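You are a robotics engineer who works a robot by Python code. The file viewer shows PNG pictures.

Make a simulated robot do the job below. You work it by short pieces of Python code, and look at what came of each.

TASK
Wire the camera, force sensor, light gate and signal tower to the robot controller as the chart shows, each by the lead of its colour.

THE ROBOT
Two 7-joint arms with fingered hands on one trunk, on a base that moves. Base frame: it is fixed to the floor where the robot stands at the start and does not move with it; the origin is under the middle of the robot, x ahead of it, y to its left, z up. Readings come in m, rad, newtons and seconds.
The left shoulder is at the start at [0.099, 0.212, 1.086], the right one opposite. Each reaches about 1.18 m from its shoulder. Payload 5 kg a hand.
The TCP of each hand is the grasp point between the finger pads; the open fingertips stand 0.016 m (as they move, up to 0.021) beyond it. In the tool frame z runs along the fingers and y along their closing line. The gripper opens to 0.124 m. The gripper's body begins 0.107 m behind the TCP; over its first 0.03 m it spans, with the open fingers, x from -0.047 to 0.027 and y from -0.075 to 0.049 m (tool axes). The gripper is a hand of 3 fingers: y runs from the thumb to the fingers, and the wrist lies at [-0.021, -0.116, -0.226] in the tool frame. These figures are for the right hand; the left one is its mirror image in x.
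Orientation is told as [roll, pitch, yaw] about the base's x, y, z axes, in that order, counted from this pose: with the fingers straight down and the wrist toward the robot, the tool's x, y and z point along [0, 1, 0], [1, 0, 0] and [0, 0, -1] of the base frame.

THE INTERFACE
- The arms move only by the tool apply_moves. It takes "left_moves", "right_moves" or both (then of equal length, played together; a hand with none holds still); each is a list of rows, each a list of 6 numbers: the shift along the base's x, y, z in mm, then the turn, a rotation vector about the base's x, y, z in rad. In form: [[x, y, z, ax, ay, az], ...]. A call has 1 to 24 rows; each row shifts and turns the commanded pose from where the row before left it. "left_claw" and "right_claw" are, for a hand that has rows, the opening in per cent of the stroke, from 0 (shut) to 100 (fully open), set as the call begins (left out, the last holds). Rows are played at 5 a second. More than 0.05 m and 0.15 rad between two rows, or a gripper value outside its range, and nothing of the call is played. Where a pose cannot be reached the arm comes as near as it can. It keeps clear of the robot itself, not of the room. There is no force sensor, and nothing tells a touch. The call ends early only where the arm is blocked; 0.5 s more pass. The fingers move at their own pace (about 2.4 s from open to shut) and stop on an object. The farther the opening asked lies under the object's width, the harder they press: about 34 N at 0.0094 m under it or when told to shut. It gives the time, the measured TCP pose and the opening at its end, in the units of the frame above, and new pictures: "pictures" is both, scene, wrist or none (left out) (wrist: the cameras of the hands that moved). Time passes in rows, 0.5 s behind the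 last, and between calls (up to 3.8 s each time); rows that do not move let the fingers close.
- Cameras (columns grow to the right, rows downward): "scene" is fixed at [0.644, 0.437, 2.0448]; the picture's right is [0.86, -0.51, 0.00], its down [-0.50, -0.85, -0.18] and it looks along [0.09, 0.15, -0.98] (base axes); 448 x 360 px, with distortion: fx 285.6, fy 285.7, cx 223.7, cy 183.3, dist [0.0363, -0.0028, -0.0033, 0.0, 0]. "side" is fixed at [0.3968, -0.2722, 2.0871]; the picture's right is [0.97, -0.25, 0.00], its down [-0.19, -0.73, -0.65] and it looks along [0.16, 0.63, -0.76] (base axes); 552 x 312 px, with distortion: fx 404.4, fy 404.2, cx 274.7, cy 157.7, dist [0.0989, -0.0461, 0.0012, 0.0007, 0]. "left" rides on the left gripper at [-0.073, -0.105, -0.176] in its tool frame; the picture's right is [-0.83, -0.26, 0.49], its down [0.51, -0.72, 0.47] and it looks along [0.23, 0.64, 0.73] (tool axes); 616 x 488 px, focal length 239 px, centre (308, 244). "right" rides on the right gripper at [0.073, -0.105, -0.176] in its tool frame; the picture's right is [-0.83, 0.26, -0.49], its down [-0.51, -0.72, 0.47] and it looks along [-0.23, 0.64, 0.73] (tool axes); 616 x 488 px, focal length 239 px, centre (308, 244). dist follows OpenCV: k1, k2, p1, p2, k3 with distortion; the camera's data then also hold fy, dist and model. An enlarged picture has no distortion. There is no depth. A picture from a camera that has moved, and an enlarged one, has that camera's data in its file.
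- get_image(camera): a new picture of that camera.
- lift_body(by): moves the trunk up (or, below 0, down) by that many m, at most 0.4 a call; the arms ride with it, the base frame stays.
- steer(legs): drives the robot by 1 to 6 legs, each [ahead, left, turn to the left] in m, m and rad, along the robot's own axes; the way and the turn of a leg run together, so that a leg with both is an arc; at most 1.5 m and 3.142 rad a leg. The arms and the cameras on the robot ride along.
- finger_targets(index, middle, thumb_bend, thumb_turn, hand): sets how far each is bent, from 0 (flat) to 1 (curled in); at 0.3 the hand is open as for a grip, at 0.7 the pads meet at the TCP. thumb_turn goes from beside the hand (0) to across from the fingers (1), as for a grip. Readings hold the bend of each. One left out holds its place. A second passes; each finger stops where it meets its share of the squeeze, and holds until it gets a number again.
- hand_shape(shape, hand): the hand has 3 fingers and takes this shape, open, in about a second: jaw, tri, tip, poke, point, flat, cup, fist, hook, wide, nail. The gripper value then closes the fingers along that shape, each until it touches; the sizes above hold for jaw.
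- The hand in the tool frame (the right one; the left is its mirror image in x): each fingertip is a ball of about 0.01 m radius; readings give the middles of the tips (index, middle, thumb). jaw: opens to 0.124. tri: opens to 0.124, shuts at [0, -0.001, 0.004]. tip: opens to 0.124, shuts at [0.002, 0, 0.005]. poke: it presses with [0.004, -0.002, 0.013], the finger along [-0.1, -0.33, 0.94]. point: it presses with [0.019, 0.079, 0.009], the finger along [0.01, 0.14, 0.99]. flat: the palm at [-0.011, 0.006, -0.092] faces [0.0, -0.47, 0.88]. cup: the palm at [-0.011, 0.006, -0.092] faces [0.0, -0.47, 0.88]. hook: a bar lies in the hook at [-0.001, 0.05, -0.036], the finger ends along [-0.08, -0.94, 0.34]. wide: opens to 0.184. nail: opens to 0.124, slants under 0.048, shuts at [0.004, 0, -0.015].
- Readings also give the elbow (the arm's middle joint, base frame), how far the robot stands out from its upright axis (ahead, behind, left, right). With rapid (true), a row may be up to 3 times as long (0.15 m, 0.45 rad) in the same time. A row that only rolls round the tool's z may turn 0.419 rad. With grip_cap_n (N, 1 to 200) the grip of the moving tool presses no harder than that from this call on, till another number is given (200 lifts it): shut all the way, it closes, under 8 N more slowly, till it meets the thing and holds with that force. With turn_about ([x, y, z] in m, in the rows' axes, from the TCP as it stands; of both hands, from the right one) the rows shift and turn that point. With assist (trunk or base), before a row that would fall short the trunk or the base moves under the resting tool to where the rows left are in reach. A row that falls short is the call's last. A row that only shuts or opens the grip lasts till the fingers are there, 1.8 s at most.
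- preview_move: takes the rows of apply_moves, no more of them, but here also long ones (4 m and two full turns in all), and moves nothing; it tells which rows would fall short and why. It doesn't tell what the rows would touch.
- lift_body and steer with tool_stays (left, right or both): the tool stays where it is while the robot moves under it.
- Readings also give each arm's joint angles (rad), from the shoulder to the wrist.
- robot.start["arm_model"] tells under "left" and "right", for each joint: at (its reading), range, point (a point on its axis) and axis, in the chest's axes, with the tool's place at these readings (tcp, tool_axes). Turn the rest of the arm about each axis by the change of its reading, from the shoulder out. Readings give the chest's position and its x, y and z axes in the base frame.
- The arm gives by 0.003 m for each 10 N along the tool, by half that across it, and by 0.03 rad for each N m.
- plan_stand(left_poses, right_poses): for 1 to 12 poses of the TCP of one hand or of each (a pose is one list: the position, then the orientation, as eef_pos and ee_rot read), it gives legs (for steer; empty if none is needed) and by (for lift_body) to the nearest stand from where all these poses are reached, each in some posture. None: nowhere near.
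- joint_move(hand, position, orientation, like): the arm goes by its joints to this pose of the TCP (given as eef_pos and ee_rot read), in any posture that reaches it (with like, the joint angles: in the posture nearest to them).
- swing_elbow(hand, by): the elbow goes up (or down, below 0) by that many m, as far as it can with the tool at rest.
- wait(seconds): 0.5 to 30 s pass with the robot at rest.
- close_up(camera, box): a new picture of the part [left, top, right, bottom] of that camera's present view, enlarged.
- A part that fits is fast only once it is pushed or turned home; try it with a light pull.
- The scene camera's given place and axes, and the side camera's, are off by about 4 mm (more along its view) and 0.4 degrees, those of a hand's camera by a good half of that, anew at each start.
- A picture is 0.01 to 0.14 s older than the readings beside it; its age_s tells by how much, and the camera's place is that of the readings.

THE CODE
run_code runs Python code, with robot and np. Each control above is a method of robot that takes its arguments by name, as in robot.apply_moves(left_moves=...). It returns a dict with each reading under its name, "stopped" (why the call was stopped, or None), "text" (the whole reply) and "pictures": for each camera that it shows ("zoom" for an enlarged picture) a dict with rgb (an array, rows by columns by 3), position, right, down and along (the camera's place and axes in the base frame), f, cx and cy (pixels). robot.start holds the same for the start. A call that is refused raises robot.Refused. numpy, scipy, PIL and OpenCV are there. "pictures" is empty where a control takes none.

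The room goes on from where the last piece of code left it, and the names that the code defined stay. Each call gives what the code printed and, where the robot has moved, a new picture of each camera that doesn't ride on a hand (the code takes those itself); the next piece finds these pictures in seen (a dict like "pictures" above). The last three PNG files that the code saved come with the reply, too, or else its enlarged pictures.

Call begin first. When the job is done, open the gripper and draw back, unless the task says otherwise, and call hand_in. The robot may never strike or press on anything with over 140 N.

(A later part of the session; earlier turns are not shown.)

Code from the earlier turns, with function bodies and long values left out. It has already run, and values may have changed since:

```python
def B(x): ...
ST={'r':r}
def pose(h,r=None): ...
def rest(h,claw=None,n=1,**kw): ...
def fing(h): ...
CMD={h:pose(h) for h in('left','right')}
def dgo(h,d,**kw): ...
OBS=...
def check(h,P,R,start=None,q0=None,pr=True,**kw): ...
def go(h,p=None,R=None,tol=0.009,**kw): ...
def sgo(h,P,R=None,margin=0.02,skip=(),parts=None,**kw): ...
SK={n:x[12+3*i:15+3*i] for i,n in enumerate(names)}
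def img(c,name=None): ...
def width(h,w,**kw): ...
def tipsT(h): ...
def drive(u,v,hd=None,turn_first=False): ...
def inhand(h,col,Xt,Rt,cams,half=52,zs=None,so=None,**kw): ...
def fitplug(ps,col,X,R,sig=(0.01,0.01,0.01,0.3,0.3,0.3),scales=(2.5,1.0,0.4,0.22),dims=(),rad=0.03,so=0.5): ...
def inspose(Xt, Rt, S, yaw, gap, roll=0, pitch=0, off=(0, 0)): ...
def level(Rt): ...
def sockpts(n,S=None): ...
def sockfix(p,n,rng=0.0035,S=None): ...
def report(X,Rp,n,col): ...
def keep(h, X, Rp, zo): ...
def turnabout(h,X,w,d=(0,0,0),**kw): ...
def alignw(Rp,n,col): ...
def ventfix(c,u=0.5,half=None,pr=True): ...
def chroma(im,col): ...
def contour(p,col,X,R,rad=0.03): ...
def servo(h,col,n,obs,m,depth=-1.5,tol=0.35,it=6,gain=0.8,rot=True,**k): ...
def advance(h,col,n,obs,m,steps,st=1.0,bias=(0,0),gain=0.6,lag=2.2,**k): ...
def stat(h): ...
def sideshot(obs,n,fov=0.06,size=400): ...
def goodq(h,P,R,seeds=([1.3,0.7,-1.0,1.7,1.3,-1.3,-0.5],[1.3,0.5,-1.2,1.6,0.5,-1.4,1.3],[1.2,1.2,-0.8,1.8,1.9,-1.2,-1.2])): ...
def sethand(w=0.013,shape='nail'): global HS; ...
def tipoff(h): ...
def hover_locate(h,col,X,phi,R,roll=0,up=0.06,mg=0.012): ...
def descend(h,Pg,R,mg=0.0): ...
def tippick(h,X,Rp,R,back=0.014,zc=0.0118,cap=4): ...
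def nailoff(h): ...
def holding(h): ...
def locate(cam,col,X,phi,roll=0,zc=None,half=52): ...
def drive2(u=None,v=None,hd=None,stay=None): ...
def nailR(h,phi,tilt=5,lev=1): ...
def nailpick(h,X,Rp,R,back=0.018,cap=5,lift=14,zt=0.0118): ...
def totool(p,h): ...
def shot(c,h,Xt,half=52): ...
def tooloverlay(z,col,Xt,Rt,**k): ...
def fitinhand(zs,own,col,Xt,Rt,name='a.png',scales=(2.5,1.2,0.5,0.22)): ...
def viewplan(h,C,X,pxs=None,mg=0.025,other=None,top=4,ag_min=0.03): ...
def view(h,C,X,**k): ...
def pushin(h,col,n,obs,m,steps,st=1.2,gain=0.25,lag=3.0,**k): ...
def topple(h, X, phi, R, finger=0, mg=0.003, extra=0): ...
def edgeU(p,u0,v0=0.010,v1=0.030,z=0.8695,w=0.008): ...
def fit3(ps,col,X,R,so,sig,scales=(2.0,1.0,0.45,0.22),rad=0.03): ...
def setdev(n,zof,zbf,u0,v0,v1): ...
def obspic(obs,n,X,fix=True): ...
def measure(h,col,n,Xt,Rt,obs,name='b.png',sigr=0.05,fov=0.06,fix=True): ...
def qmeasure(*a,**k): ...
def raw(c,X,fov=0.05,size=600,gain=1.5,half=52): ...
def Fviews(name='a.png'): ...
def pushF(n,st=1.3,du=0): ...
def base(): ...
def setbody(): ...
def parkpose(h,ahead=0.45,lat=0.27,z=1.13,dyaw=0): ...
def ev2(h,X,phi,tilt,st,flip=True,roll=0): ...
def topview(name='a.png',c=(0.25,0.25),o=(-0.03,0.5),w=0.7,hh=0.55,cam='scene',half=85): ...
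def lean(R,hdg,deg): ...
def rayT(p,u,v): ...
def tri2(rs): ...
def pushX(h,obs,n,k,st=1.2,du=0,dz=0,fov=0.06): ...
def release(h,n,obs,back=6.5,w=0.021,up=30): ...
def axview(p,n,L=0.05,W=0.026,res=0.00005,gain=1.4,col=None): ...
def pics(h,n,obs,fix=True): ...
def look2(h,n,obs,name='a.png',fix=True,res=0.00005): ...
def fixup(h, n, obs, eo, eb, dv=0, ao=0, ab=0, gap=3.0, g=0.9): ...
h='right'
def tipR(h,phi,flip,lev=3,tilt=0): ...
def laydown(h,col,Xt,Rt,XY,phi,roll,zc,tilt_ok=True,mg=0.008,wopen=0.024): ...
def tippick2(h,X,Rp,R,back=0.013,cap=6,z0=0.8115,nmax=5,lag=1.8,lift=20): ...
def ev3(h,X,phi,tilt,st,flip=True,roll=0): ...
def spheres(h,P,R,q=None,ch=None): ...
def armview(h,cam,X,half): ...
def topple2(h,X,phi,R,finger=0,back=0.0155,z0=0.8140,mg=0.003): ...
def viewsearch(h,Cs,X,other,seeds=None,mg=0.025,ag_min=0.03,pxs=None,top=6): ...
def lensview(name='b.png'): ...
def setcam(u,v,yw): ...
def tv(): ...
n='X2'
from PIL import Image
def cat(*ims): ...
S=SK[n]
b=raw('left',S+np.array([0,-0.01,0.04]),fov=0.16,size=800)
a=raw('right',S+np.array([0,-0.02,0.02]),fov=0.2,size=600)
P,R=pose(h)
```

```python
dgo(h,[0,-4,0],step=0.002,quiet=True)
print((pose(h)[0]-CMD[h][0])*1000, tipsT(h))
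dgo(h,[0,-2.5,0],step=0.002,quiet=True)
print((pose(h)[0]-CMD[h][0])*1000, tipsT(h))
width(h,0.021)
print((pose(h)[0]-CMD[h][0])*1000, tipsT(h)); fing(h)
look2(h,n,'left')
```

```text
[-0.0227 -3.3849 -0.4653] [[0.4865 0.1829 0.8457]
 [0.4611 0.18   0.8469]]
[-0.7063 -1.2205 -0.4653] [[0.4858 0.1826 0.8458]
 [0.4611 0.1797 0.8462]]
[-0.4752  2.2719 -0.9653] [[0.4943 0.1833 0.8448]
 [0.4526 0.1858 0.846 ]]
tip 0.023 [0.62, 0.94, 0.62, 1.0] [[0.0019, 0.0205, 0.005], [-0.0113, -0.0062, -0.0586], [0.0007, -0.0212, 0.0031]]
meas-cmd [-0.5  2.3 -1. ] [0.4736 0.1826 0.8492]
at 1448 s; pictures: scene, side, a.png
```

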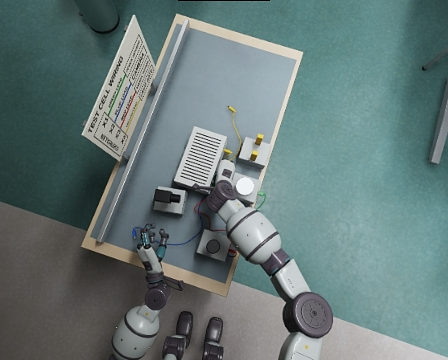

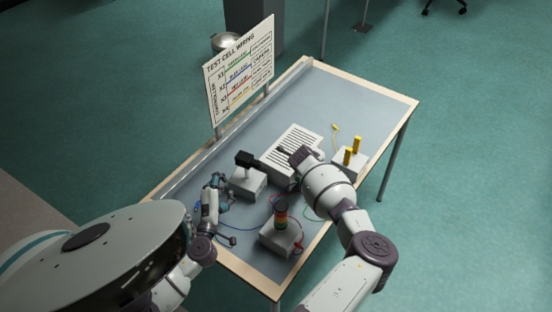

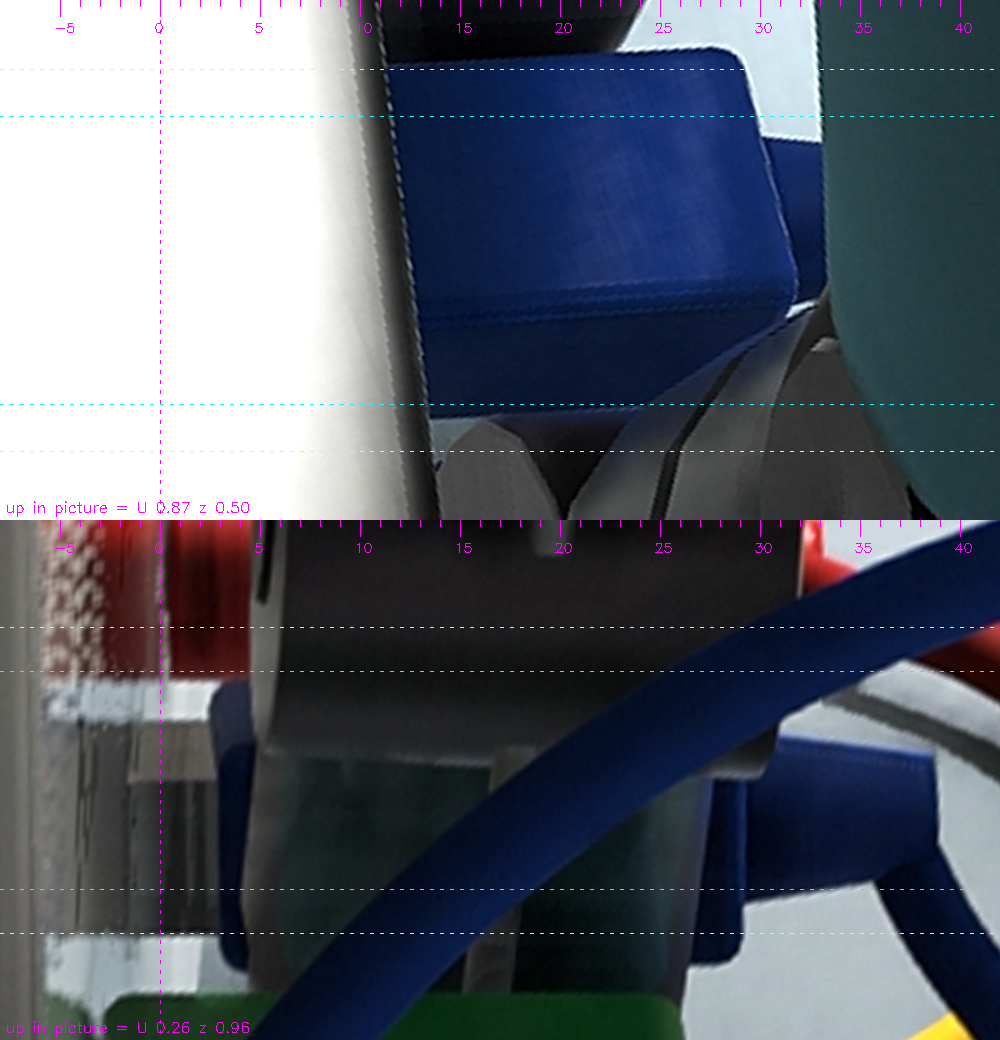

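```python
dgo(h,[0.5,-4.5,0.3],step=0.002,quiet=True)
print((pose(h)[0]-CMD[h][0])*1000, tipsT(h))
rest(h,0,n=3,grip_cap_n=7)
print((pose(h)[0]-CMD[h][0])*1000, tipsT(h)); fing(h)
rest(h,0,n=2,grip_cap_n=18)
print((pose(h)[0]-CMD[h][0])*1000, tipsT(h)); fing(h)
look2(h,n,'left')
```

```text
[-0.3727  1.6409 -1.1653] [[0.4949 0.1782 0.8449]
 [0.4532 0.1807 0.8461]]
[-0.3183  1.8578 -1.2653] [[0.4898 0.1791 0.8444]
 [0.4592 0.1794 0.8459]]
tip 0.0094 [0.64, 0.97, 0.67, 1.0] [[0.002, 0.0153, 0.0054], [-0.0121, -0.0051, -0.0653], [-0.0003, -0.0152, 0.0031]]
[-0.6226  1.1964 -1.0653] [[0.4892 0.1801 0.8453]
 [0.4601 0.1791 0.8461]]
tip 0.0094 [0.65, 1.0, 0.67, 1.0] [[0.0038, 0.0148, 0.0049], [-0.0124, -0.0027, -0.0705], [0.0001, -0.014, 0.0032]]
meas-cmd [-0.6  1.2 -1.1] [0.4739 0.177  0.8494]
at 1452 s; pictures: scene, side, a.png
```

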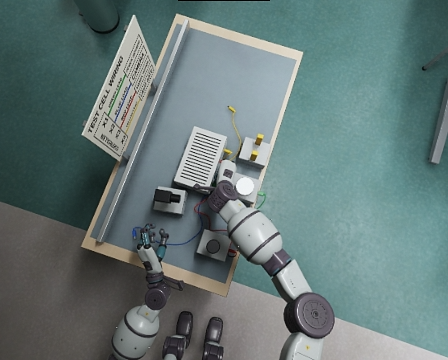

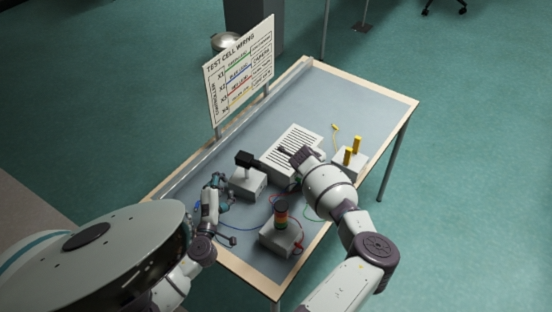

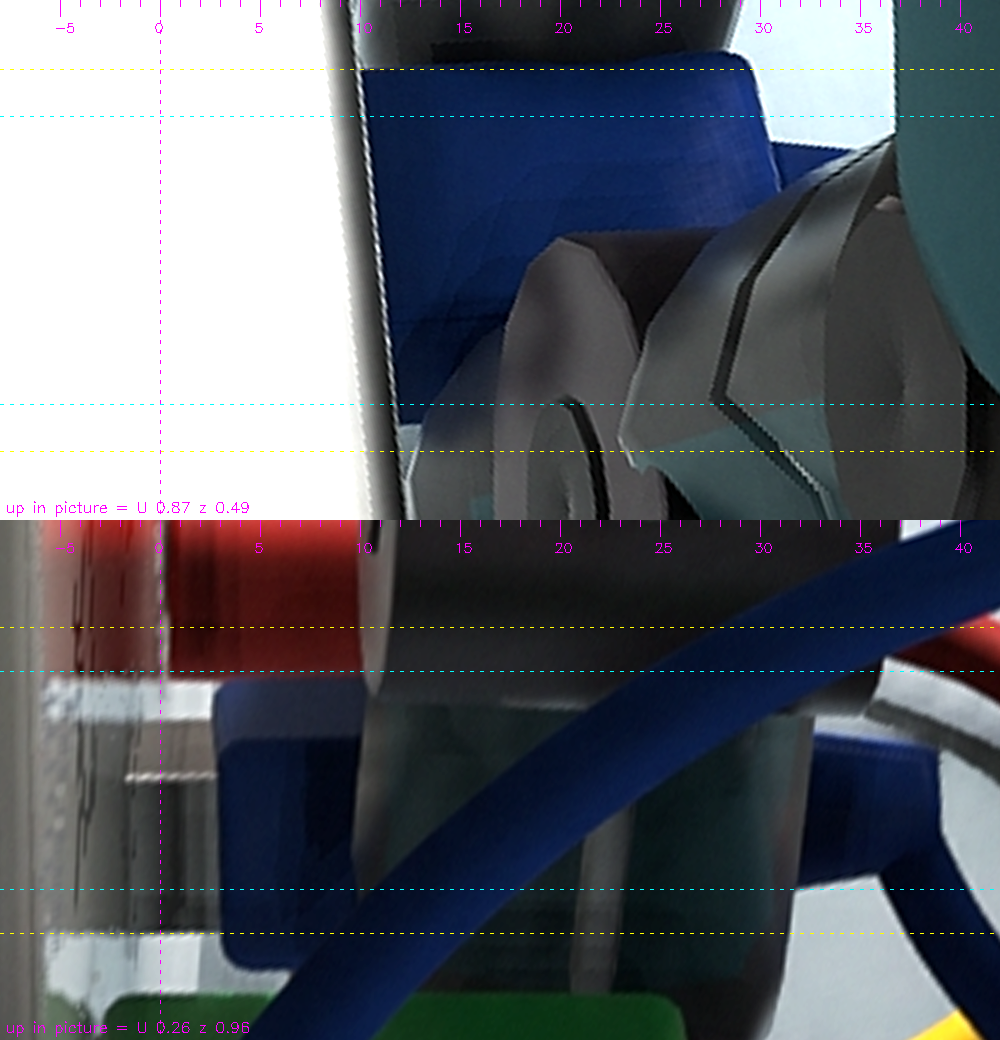

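```python
pt=tipsT(h).mean(0)
turnabout(h,pt,[0,0,np.radians(-3)],[-0.3,1.0,-0.4],quiet=True)
print((pose(h)[0]-CMD[h][0])*1000, tipsT(h))
pushX(h,'left',n,4,1.3)
print(tipsT(h))
look2(h,n,'left')
```

```text
[-2.1322  1.4274 -0.4653] [[0.4874 0.1807 0.8456]
 [0.4583 0.1809 0.8463]]
0 meas-cmd [-2.2  0.3 -0.5] [0.472  0.1785 0.8496] [[3.8, 14.8, 4.9], [0.1, -14.0, 3.2]]
1 meas-cmd [-0.3 -1.  -0.9] [0.4738 0.1785 0.8492] [[3.3, 15.0, 4.3], [-0.7, -14.2, 2.6]]
2 meas-cmd [-0.7 -2.4 -1. ] [0.4735 0.1784 0.8491] [[3.3, 15.0, 4.3], [-0.4, -13.9, 2.9]]
3 meas-cmd [-0.4 -4.  -1. ] [0.4738 0.1781 0.8491] [[3.3, 15.0, 4.3], [-1.4, -12.5, 3.3]]
[[0.4893 0.1798 0.8455]
 [0.4613 0.1791 0.8455]]
meas-cmd [-0.4 -4.  -1. ] [0.4738 0.1781 0.8491]
at 1455 s; pictures: scene, side, a.png
```

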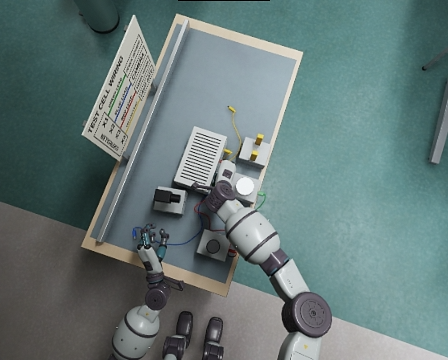

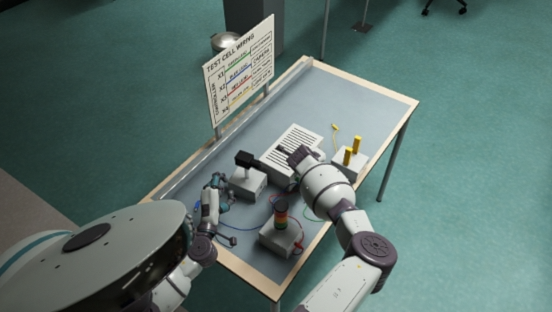

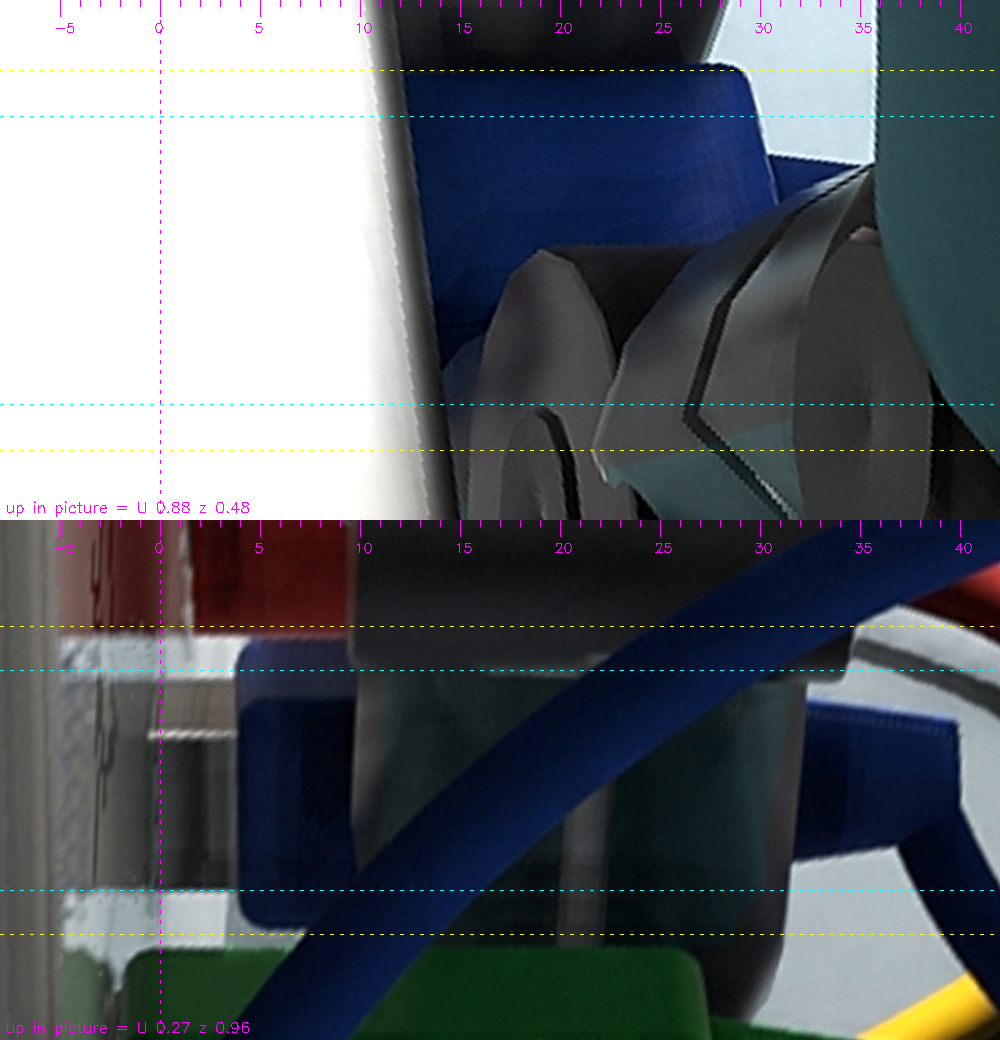

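```python
pushX(h,'left',n,3,1.3,du=-0.2)
print(tipsT(h))
look2(h,n,'left')
```

```text
0 meas-cmd [ 0.1 -3.2 -0.9] [0.4741 0.1802 0.8492] [[3.3, 15.0, 4.3], [-2.4, -13.0, 2.2]]
1 meas-cmd [ 0.4 -4.8  0.3] [0.4744 0.1798 0.8504] [[3.3, 15.0, 4.3], [-1.1, -13.5, 2.8]]
2 meas-cmd [-1.1 -3.1 -0.5] [0.4729 0.1829 0.8496] [[2.8, 16.2, 4.9], [-1.1, -13.5, 2.8]]
[[0.4895 0.184  0.8453]
 [0.4595 0.1843 0.8466]]
meas-cmd [-1.1 -3.1 -0.5] [0.4729 0.1829 0.8496]
at 1457 s; pictures: scene, side, a.png
```

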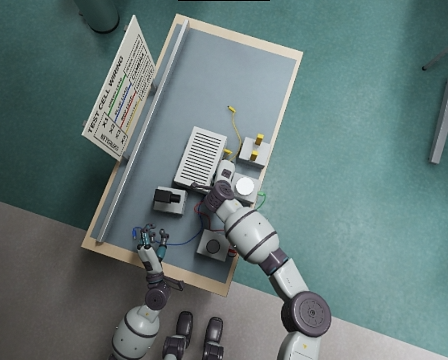

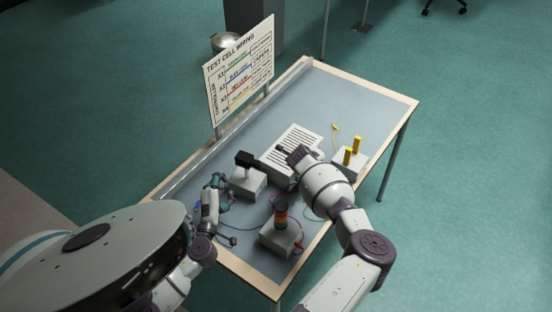

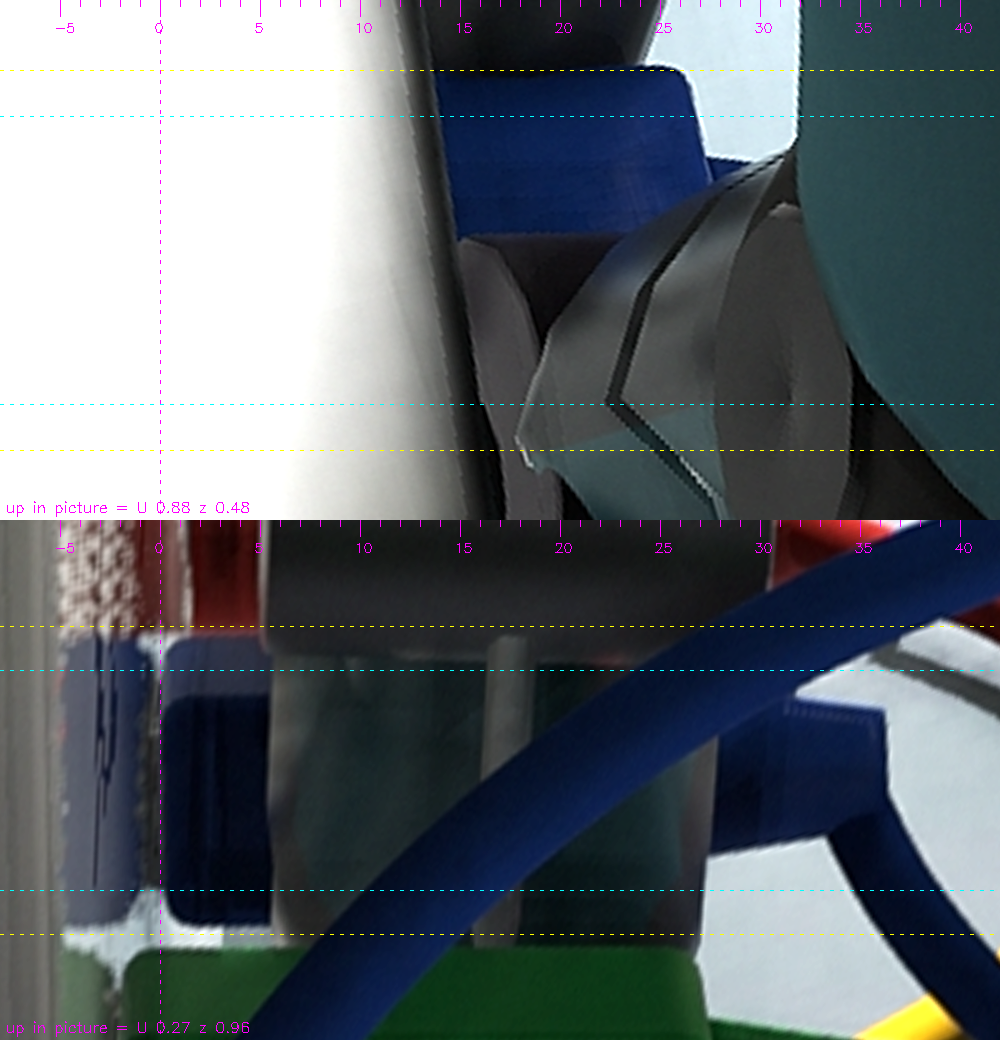

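```python
pushX(h,'left',n,2,1.0)
look2(h,n,'left','b.png')
dgo(h,[0,-4,0],step=0.002,quiet=True); print((pose(h)[0]-CMD[h][0])*1000, tipsT(h))
dgo(h,[0,-3,0],step=0.002,quiet=True); print((pose(h)[0]-CMD[h][0])*1000, tipsT(h))
dgo(h,[0,-1.5,0],step=0.002,quiet=True); print((pose(h)[0]-CMD[h][0])*1000, tipsT(h))
look2(h,n,'left','a.png')
```

```text
0 meas-cmd [-0.5 -3.   0.3] [0.4736 0.184  0.8504] [[3.0, 14.9, 5.4], [-1.1, -13.5, 2.8]]
1 meas-cmd [-0.7 -3.8  0.3] [0.4733 0.1842 0.8504] [[2.1, 16.3, 5.1], [-1.1, -13.5, 2.8]]
meas-cmd [-0.7 -3.8  0.3] [0.4733 0.1842 0.8504]
[-2.051   0.1416 -0.2653] [[0.4877 0.1853 0.8454]
 [0.4578 0.1857 0.8453]]
[-1.1951  2.1429 -1.4653] [[0.4885 0.1843 0.8442]
 [0.4592 0.1861 0.8448]]
[-1.4244  1.9945 -0.2653] [[0.488  0.1837 0.8451]
 [0.4599 0.1847 0.8459]]
meas-cmd [-1.4  2.  -0.3] [0.4726 0.1815 0.8498]
at 1460 s; pictures: scene, side, b.png, a.png
```

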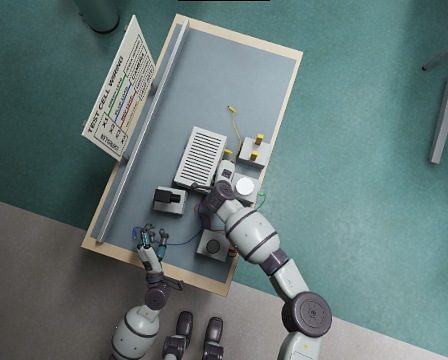

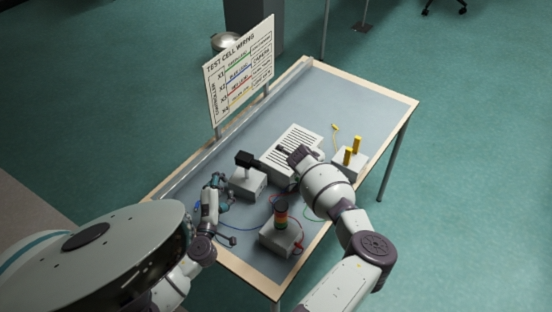

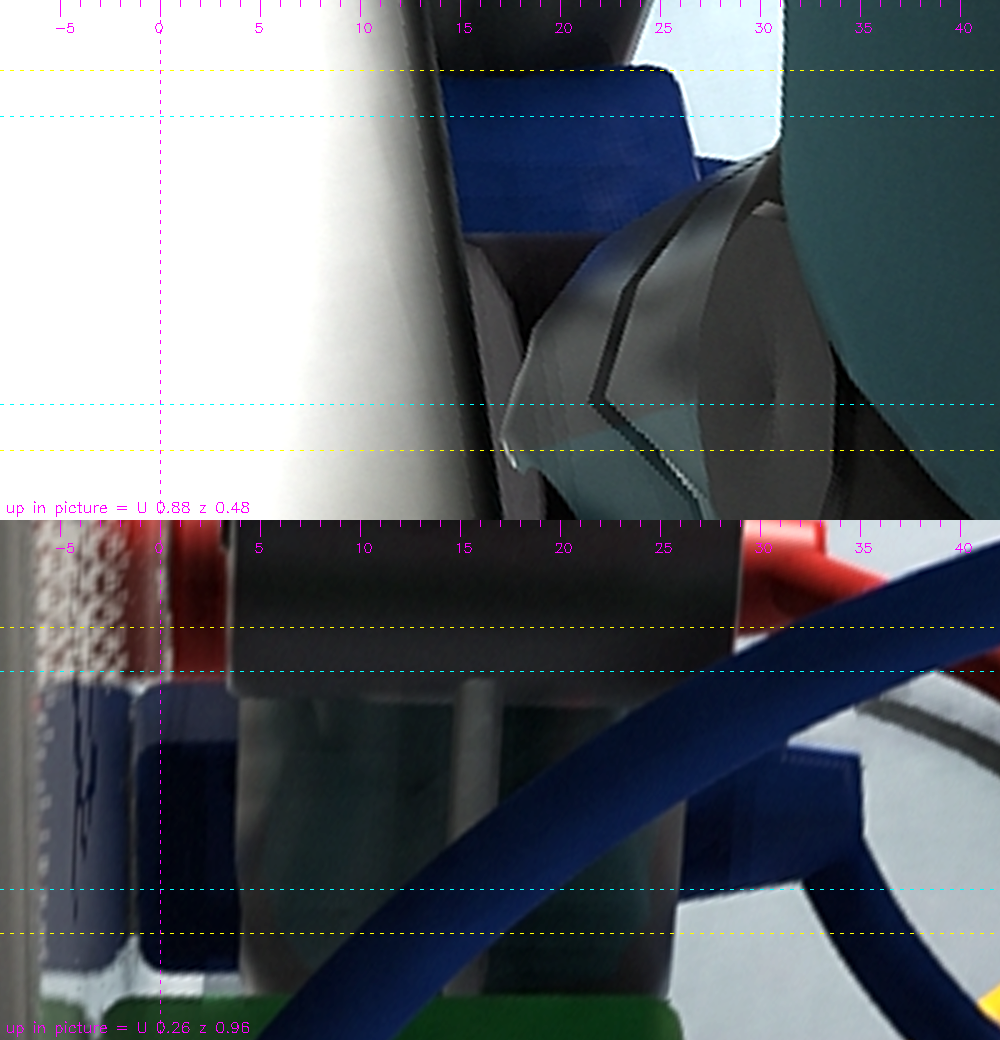

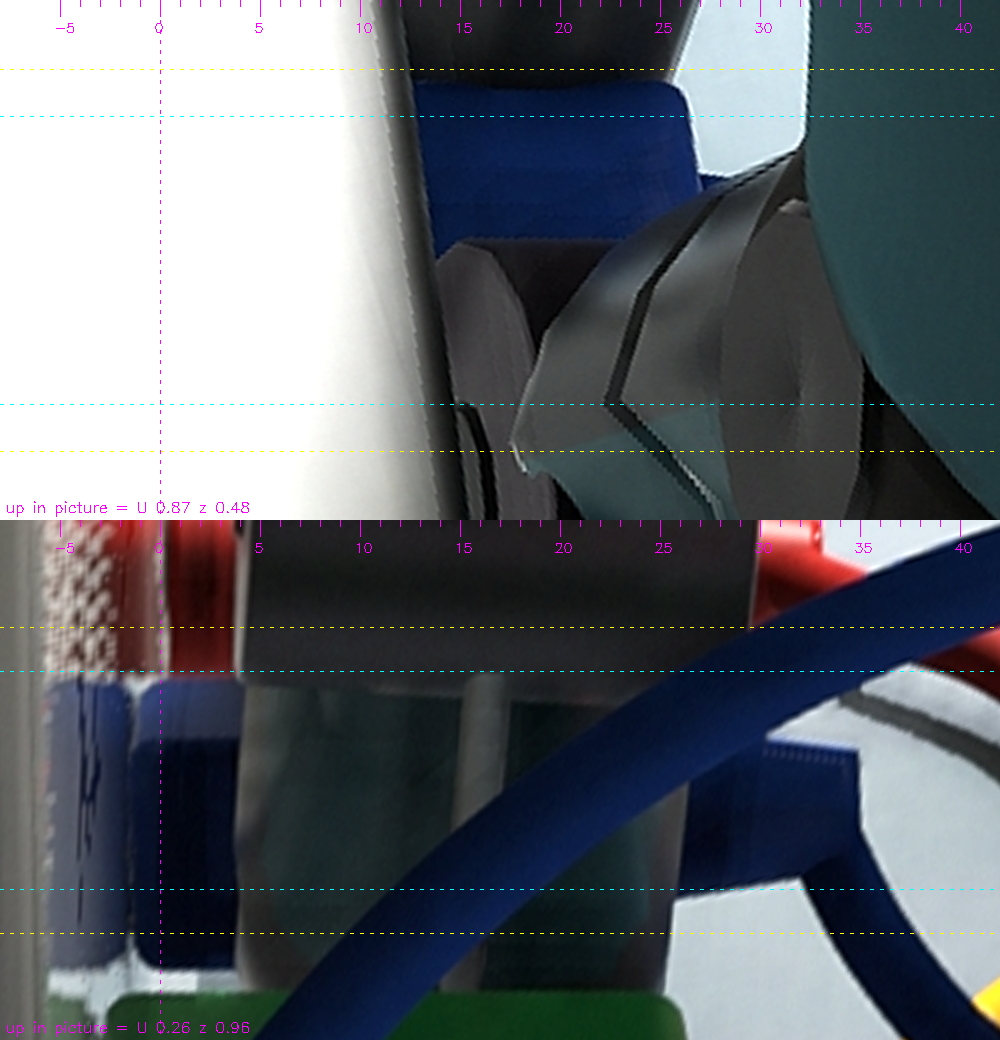

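```python
dgo(h,[0.7,1.0,0],step=0.002,quiet=True)
width(h,0.021); print(tipsT(h))
dgo(h,[0,-4,6],step=0.003,quiet=True)
S=SK[n]
b=raw('left',S+np.array([0,-0.05,0.01]),fov=0.2,size=700)
p=img('right')
Image.fromarray(cat(b,p['rgb'])).save('a.png')
```

```text
[[0.4956 0.1817 0.8466]
 [0.4527 0.1861 0.8471]]
at 1463 s; pictures: scene, side, a.png
```

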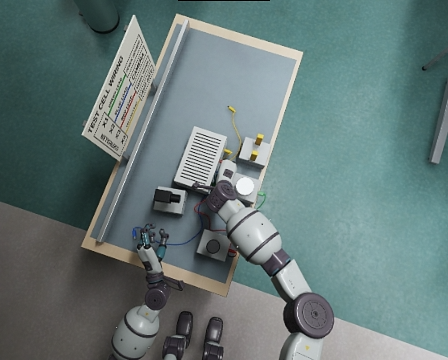

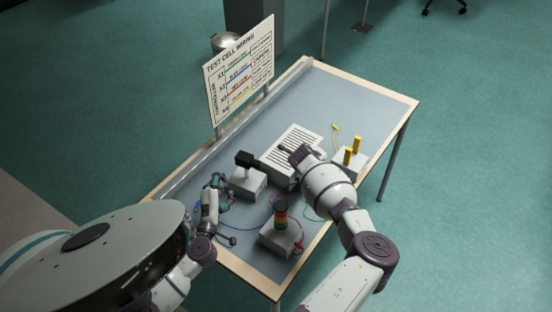

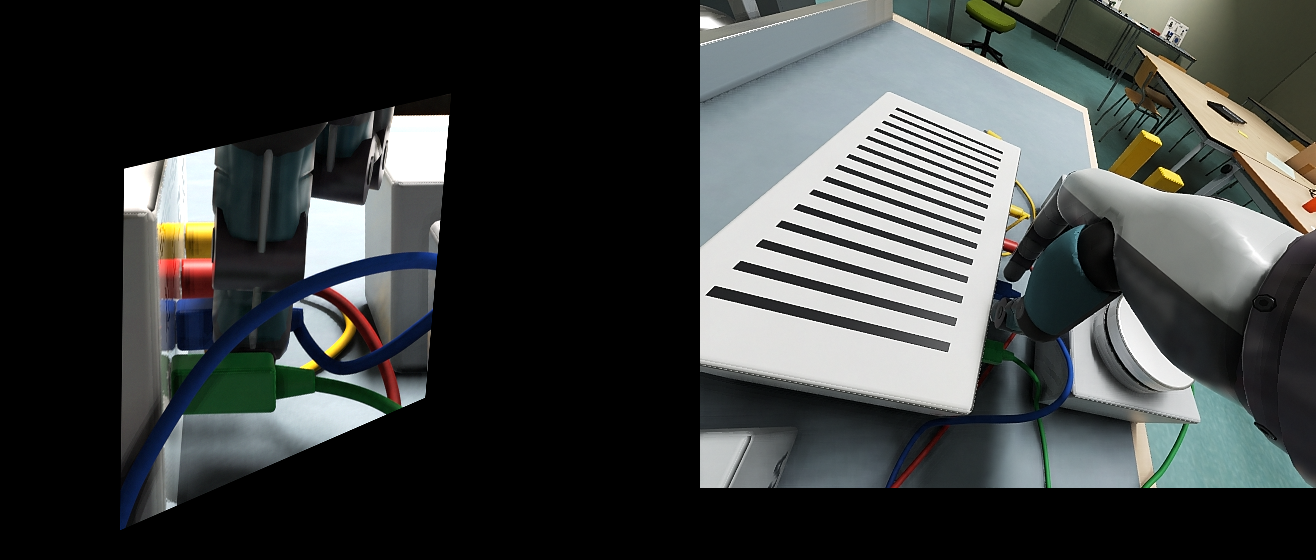

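```python
dgo(h,[0,-2,25],step=0.006,quiet=True)
dgo(h,[0,-5,110],step=0.015,quiet=True)
print([ (k,v) for k,v in OBS.items()])
OBS['pX2']=tuple(np.array(x)+np.array([0.054,0,0]) if isinstance(x,(np.ndarray,list,tuple)) and len(x)==3 else x for x in OBS['pX1']) if 'pX1' in OBS else None
print(OBS['pX2'])
p=img('right'); q=img('left')
Image.fromarray(cat(q['rgb'],p['rgb'])).save('b.png')
topview('a.png')
```

```text
[('table', ('box', [0.585, 0.31, 0.785], [0.585, 0.31, 0.015], 0)), ('ctl', ('box', [0.501, 0.271, 0.85], [0.125, 0.071, 0.05], -0.5)), ('force', ('box', [0.447, 0.065, 0.835], [0.048, 0.059, 0.035], 0)), ('disc', ('cyl', [0.447, 0.065, 0.888], 0.037, 0.02)), ('gate', ('box', [0.612, 0.0685, 0.835], [0.048, 0.059, 0.035], 0)), ('post1', ('box', [0.5765, 0.0685, 0.915], [0.009, 0.012, 0.045], 0)), ('post2', ('box', [0.6475, 0.0685, 0.915], [0.009, 0.012, 0.045], 0)), ('cam', ('box', [0.295, 0.349, 0.835], [0.048, 0.059, 0.035], 8.7)), ('camhead', ('box', [np.float64(0.29394117425826943), np.float64(0.35591945720766077), 0.974], [0.022, 0.03, 0.025], 8.7)), ('tower', ('box', [0.182, 0.1086, 0.835], [0.048, 0.059, 0.035], 0)), ('col', ('cyl', [0.182, 0.1086, 0.945], 0.025, 0.075)), ('chart', ('box', [0.575, 0.565, 1.11], [0.21, 0.012, 0.145], 0)), ('rail', ('box', [0.585, 0.563, 0.83], [0.56, 0.011, 0.03], 0)), ('campole', ('cyl', [0.295, 0.349, 0.91], 0.008, 0.04)), ('pX3', ('box', [0.529, 0.182, 0.845], [0.006, 0.018, 0.006], 0)), ('pX1', ('box', [0.4207, 0.183, 0.845], [0.0077, 0.018, 0.006], 0)), ('pF', ('box', [0.447, -0.01, 0.845], [0.0077, 0.018, 0.006], 0)), ('pX4', ('box', [0.583, 0.182, 0.845], [0.006, 0.018, 0.006], 0)), ('pT', ('box', [0.1826, 0.032, 0.845], [0.006, 0.018, 0.006], 0)), ('lens', ('box', [np.float64(0.30105043280988875), np.float64(0.30946024452765264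), 0.973], [0.014, 0.0175, 0.015], 8.7))]
('box', array([0.4747, 0.183 , 0.845 ]), array([0.0617, 0.018 , 0.006 ]), 0)
at 1467 s; pictures: scene, side, b.png, a.png
```

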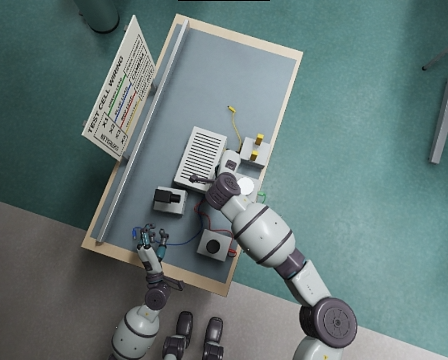

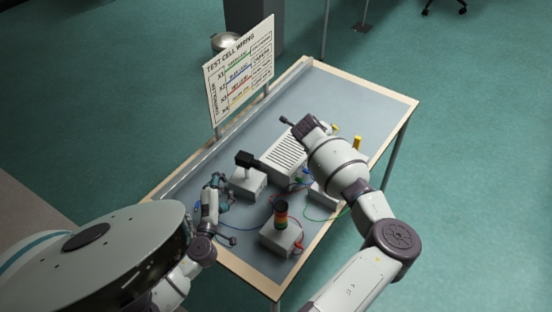

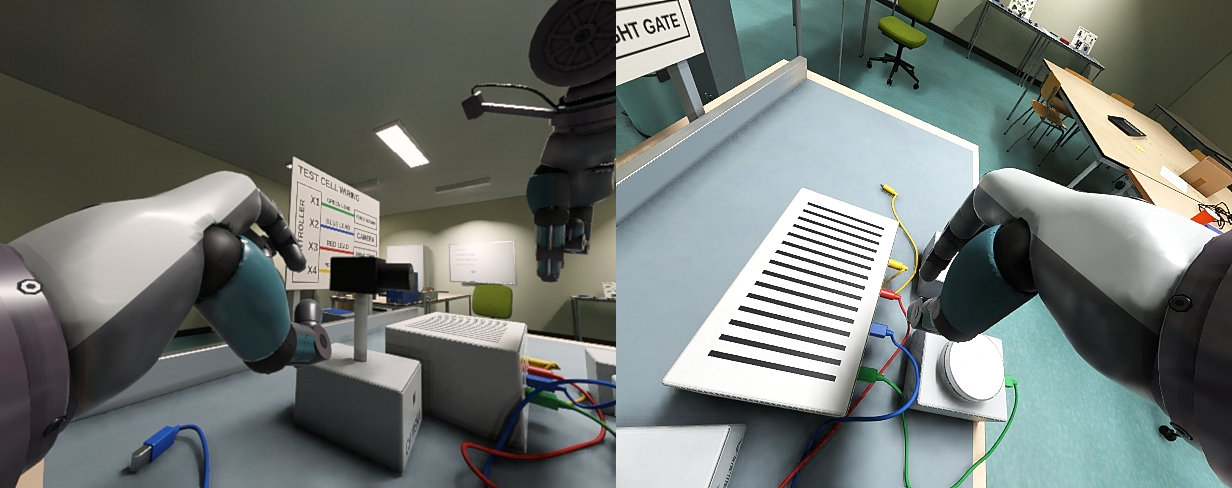

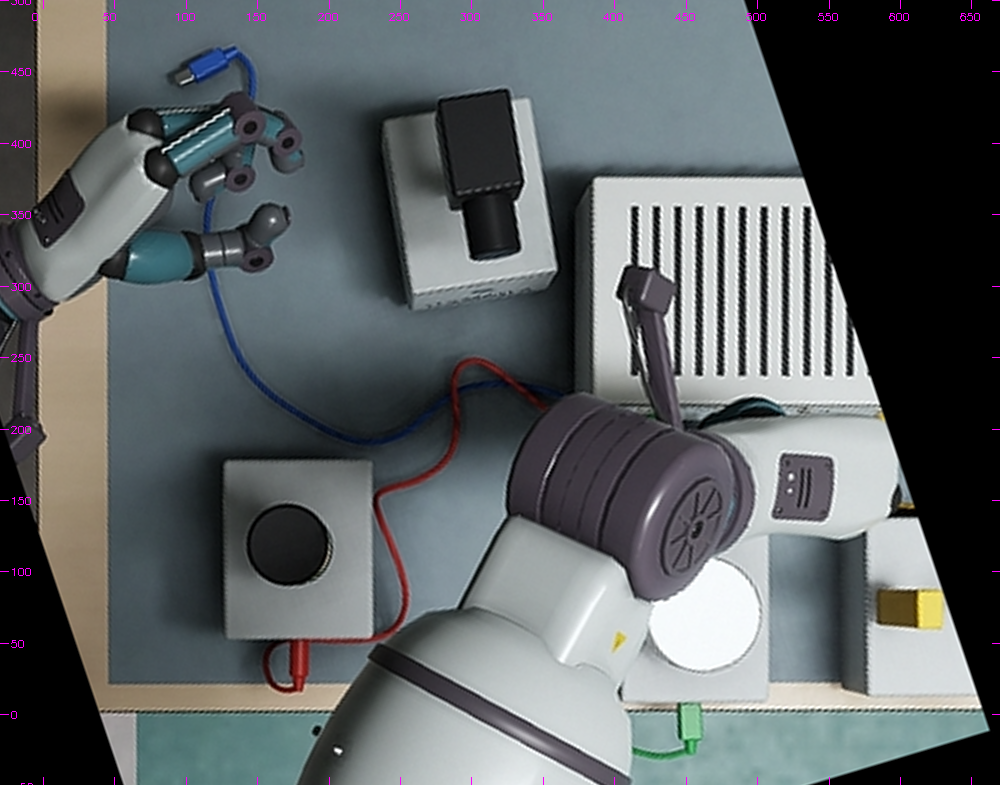

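```python
OBS['pX2']=('box',[0.4747,0.183,0.845],[0.0077,0.018,0.006],0)
r=locate('left','blue',np.array([0.103,0.452,0.8077]),210,roll=90)
print(r)
print(base(), pose('left')[0], pose('right')[0])
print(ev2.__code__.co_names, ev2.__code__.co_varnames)
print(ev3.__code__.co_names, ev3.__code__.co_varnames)
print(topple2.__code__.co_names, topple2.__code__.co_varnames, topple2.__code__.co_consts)
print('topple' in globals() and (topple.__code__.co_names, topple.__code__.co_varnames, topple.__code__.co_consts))
print(ST.keys(), ST['r'].keys() if 'r' in ST else None)
```

```text
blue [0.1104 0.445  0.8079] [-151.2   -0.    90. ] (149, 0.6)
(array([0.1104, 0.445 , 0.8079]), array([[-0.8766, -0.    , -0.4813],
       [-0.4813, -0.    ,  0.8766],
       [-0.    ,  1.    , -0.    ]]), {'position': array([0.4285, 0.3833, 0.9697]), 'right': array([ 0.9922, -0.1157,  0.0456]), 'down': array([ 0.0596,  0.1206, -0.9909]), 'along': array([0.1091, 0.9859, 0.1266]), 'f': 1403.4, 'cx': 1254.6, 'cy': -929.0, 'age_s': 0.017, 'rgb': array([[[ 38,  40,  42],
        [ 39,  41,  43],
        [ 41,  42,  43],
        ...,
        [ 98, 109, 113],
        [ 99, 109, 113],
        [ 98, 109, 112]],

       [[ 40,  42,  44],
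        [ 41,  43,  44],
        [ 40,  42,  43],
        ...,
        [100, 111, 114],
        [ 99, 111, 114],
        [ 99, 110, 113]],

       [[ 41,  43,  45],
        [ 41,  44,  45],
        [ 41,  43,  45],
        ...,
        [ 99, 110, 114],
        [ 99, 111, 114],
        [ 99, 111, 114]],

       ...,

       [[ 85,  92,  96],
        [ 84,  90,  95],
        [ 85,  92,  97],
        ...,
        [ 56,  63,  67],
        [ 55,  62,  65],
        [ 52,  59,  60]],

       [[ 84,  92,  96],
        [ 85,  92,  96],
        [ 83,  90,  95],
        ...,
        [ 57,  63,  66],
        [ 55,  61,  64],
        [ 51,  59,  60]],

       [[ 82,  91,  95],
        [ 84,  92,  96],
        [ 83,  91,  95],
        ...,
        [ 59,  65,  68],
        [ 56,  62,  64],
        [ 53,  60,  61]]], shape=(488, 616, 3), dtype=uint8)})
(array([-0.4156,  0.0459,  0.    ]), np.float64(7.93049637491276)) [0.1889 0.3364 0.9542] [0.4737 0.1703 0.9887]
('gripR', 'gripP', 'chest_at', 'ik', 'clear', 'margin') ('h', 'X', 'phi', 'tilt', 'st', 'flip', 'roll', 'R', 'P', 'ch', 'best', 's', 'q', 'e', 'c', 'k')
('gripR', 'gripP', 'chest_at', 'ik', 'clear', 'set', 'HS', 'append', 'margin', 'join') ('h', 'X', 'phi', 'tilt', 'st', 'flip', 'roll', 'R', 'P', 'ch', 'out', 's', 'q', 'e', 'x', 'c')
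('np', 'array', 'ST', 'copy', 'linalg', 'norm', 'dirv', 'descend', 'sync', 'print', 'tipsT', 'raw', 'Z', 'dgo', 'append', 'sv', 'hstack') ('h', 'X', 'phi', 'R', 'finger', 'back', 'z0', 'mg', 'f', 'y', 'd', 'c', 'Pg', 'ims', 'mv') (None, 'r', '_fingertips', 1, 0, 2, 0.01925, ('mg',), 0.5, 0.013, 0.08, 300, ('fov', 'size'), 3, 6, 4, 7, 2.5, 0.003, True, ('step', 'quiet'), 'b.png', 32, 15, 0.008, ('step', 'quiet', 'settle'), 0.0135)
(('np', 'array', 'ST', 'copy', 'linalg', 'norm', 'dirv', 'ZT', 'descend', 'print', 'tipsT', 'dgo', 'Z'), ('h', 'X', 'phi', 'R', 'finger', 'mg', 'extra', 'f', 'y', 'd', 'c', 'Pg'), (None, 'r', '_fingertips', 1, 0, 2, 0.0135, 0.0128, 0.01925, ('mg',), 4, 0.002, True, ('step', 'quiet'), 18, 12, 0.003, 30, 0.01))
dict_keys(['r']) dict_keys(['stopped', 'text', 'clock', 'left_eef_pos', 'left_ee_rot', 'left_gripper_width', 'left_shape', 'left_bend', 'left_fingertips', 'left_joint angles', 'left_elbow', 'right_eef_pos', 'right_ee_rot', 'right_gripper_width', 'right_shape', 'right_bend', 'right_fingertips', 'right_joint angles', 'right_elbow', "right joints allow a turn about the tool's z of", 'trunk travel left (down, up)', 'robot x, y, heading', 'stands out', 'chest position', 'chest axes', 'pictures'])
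at 1467 s; pictures: 3334_zoom.png
```

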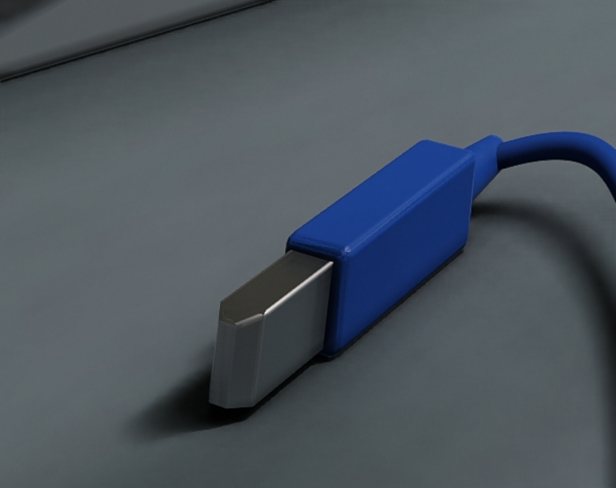

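```python
st=(-0.45,0.48,-14)
XB=np.array([0.1104,0.445,0.805])
for phi in [230,209,190,170,150,120]:
    for hh in ['right','left']:
        print(phi,hh,ev3(hh,XB,phi,0,st))
print(SK)
print(ST['r']['left_joint angles'],ST['r']['right_joint angles'], ST['r']['trunk travel left (down, up)'])
```

```text
230 right [e0 m0.64 c-4 camhead q1 1.4 q3 -1.6] [e0 m0.64 c-4 camhead q1 1.5 q3 -1.8] [e0 m0.62 c-4 camhead q1 1.6 q3 -1.9]
230 left [e0 m0.45 c99 rail q1 1.0 q3 -1.3] [e0 m0.45 c99 rail q1 1.3 q3 -1.8] [e0 m0.45 c99 rail q1 1.6 q3 -2.1]
209 right [e0 m0.75 c24 camhead q1 1.4 q3 -1.6] [e0 m0.73 c24 camhead q1 1.5 q3 -1.8] [e0 m0.64 c24 camhead q1 1.6 q3 -1.9]
209 left [e0 m0.52 c98 rail q1 1.1 q3 -1.4] [e0 m0.52 c99 rail q1 1.4 q3 -1.8] [e0 m0.44 c98 rail q1 1.7 q3 -2.1]
190 right [e0 m0.83 c58 col q1 1.4 q3 -1.6] [e0 m0.70 c60 col q1 1.5 q3 -1.9] [e0 m0.55 c60 camhead q1 1.6 q3 -2.0]
190 left [e0 m0.60 c98 rail q1 1.2 q3 -1.5] [e0 m0.53 c98 rail q1 1.6 q3 -2.0] [e0 m0.21 c98 rail q1 1.8 q3 -2.4]
170 right [e0 m0.84 c76 col q1 1.4 q3 -1.6] [e0 m0.53 c78 col q1 1.6 q3 -2.0] [e0 m0.01 c100 camhead q1 2.0 q3 -2.6]
170 left [e0 m0.70 c98 rail q1 1.3 q3 -1.6] [e0 m0.52 c99 rail q1 1.7 q3 -2.1] [e0 m0.04 c98 rail q1 2.0 q3 -2.5]
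150 right [e0 m0.73 c106 col q1 1.3 q3 -1.6] [e0 m0.62 c97 col q1 1.6 q3 -2.0] [e0 m0.33 c105 col q1 1.8 q3 -2.2]
150 left [e0 m0.81 c100 rail q1 1.3 q3 -1.5] [e0 m0.68 c100 rail q1 1.6 q3 -1.9] [e0 m0.48 c100 rail q1 1.7 q3 -2.1]
120 right [e0 m0.62 c159 col q1 1.1 q3 -1.4] [e0 m0.62 c135 col q1 1.4 q3 -1.8] [e0 m0.52 c129 col q1 1.6 q3 -2.0]
120 left [e0 m0.72 c50 camhead q1 1.3 q3 -1.5] [e0 m0.76 c50 camhead q1 1.5 q3 -1.8] [e0 m0.61 c50 camhead q1 1.6 q3 -2.0]
{'X1': array([0.4207, 0.2013, 0.8448]), 'X2': array([0.4747, 0.2007, 0.845 ]), 'X3': array([0.5289, 0.2002, 0.845 ]), 'X4': array([0.583 , 0.1997, 0.8451]), 'F': array([0.446 , 0.0055, 0.845 ]), 'G': array([0.612, 0.009, 0.845]), 'T': array([0.1826, 0.0498, 0.8451]), 'C': array([0.3038, 0.2914, 0.845 ])}
[0.08, 0.216, -0.295, 2.028, -1.475, -0.723, 2.018] [1.587, 0.375, -1.449, 1.316, 0.74, -1.201, 1.395] [-0.525, 0.038]
at 1467 s; pictures: none, as the robot has not moved
```

```python
Pl,Rl=parkpose('left',0.58,0.3,1.17); Pr,Rr=parkpose('right',0.58,0.3,1.17)
print(Pl,Rl,Pr,Rr)
print(check('right',pose('right')[0]+[0,-0.02,0.16],CMD['right'][1]))
print(check('left',pose('left')[0]+[-0.03,0,0.18],CMD['left'][1]))
print(goodq('left',Pl,Rl))
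print(ST['r']['left_elbow'],ST['r']['stands out'])
```

```text
[0.1174 0.423  1.17  ] [[-0.138   0.9904  0.    ]
 [ 0.9904  0.138   0.    ]
 [ 0.      0.     -1.    ]] [ 0.2002 -0.1712  1.17  ] [[-0.138   0.9904  0.    ]
 [ 0.9904  0.138   0.    ]
 [ 0.      0.     -1.    ]]
check right (0.1118, 'post1', 'mid') ikerr 0.0000 arms (0.285, 'thumb1', 'tips') q [ 1.75  0.42 -1.37  1.39  0.89 -1.36  1.31]
((0.1118, 'post1', 'mid'), np.float64(2.362598612084605e-06), array([ 1.7464,  0.4225, -1.3701,  1.3894,  0.886 , -1.3613,  1.3103]), (0.285, 'thumb1', 'tips'))
check left (0.0702, 'camhead', 'tips') ikerr 0.0000 arms (0.208, 'tips', 'cam') q [ 0.17  0.24 -0.28  2.39 -1.   -0.88  1.43]
((0.0702, 'camhead', 'tips'), np.float64(6.717656959288802e-06), array([ 0.1726,  0.2357, -0.2806,  2.3935, -0.9981, -0.8783,  1.4274]), (0.208, 'tips', 'cam'))
(array([ 1.3899,  1.2654, -0.9284,  2.286 ,  1.0812, -1.441 ,  0.9512]), np.float64(3.122704490976978e-06))
[-0.0567, 0.1683, 0.8733] [0.954, 0.26, 0.381, 0.44]
at 1467 s; pictures: none, as the robot has not moved
```

```python
sgo('right',pose('right')[0]+[0,-0.02,0.17],CMD['right'][1],quiet=True)
sgo('left',pose('left')[0]+[-0.04,0,0.2],CMD['left'][1],quiet=True)
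Pr,Rr=parkpose('right',0.6,0.22,1.17)
sgo('right',Pr,Rr,quiet=True)
print(ST['r']['right_joint angles'])
r=drive(-0.45,0.48,-14)
print(base(),pose('left')[0],pose('right')[0])
topview('a.png')
```

```text
[1.745, 1.119, -1.333, 2.269, 1.049, -1.438, 1.145]
drive [-0.4561  0.4713  0.    ] -13.670012501519276
(array([-0.4561,  0.4713,  0.    ]), np.float64(-13.670012501519276)) [0.1811 0.5381 1.1516] [0.0785 0.1184 1.1698]
at 1480 s; pictures: scene, side, a.png
```

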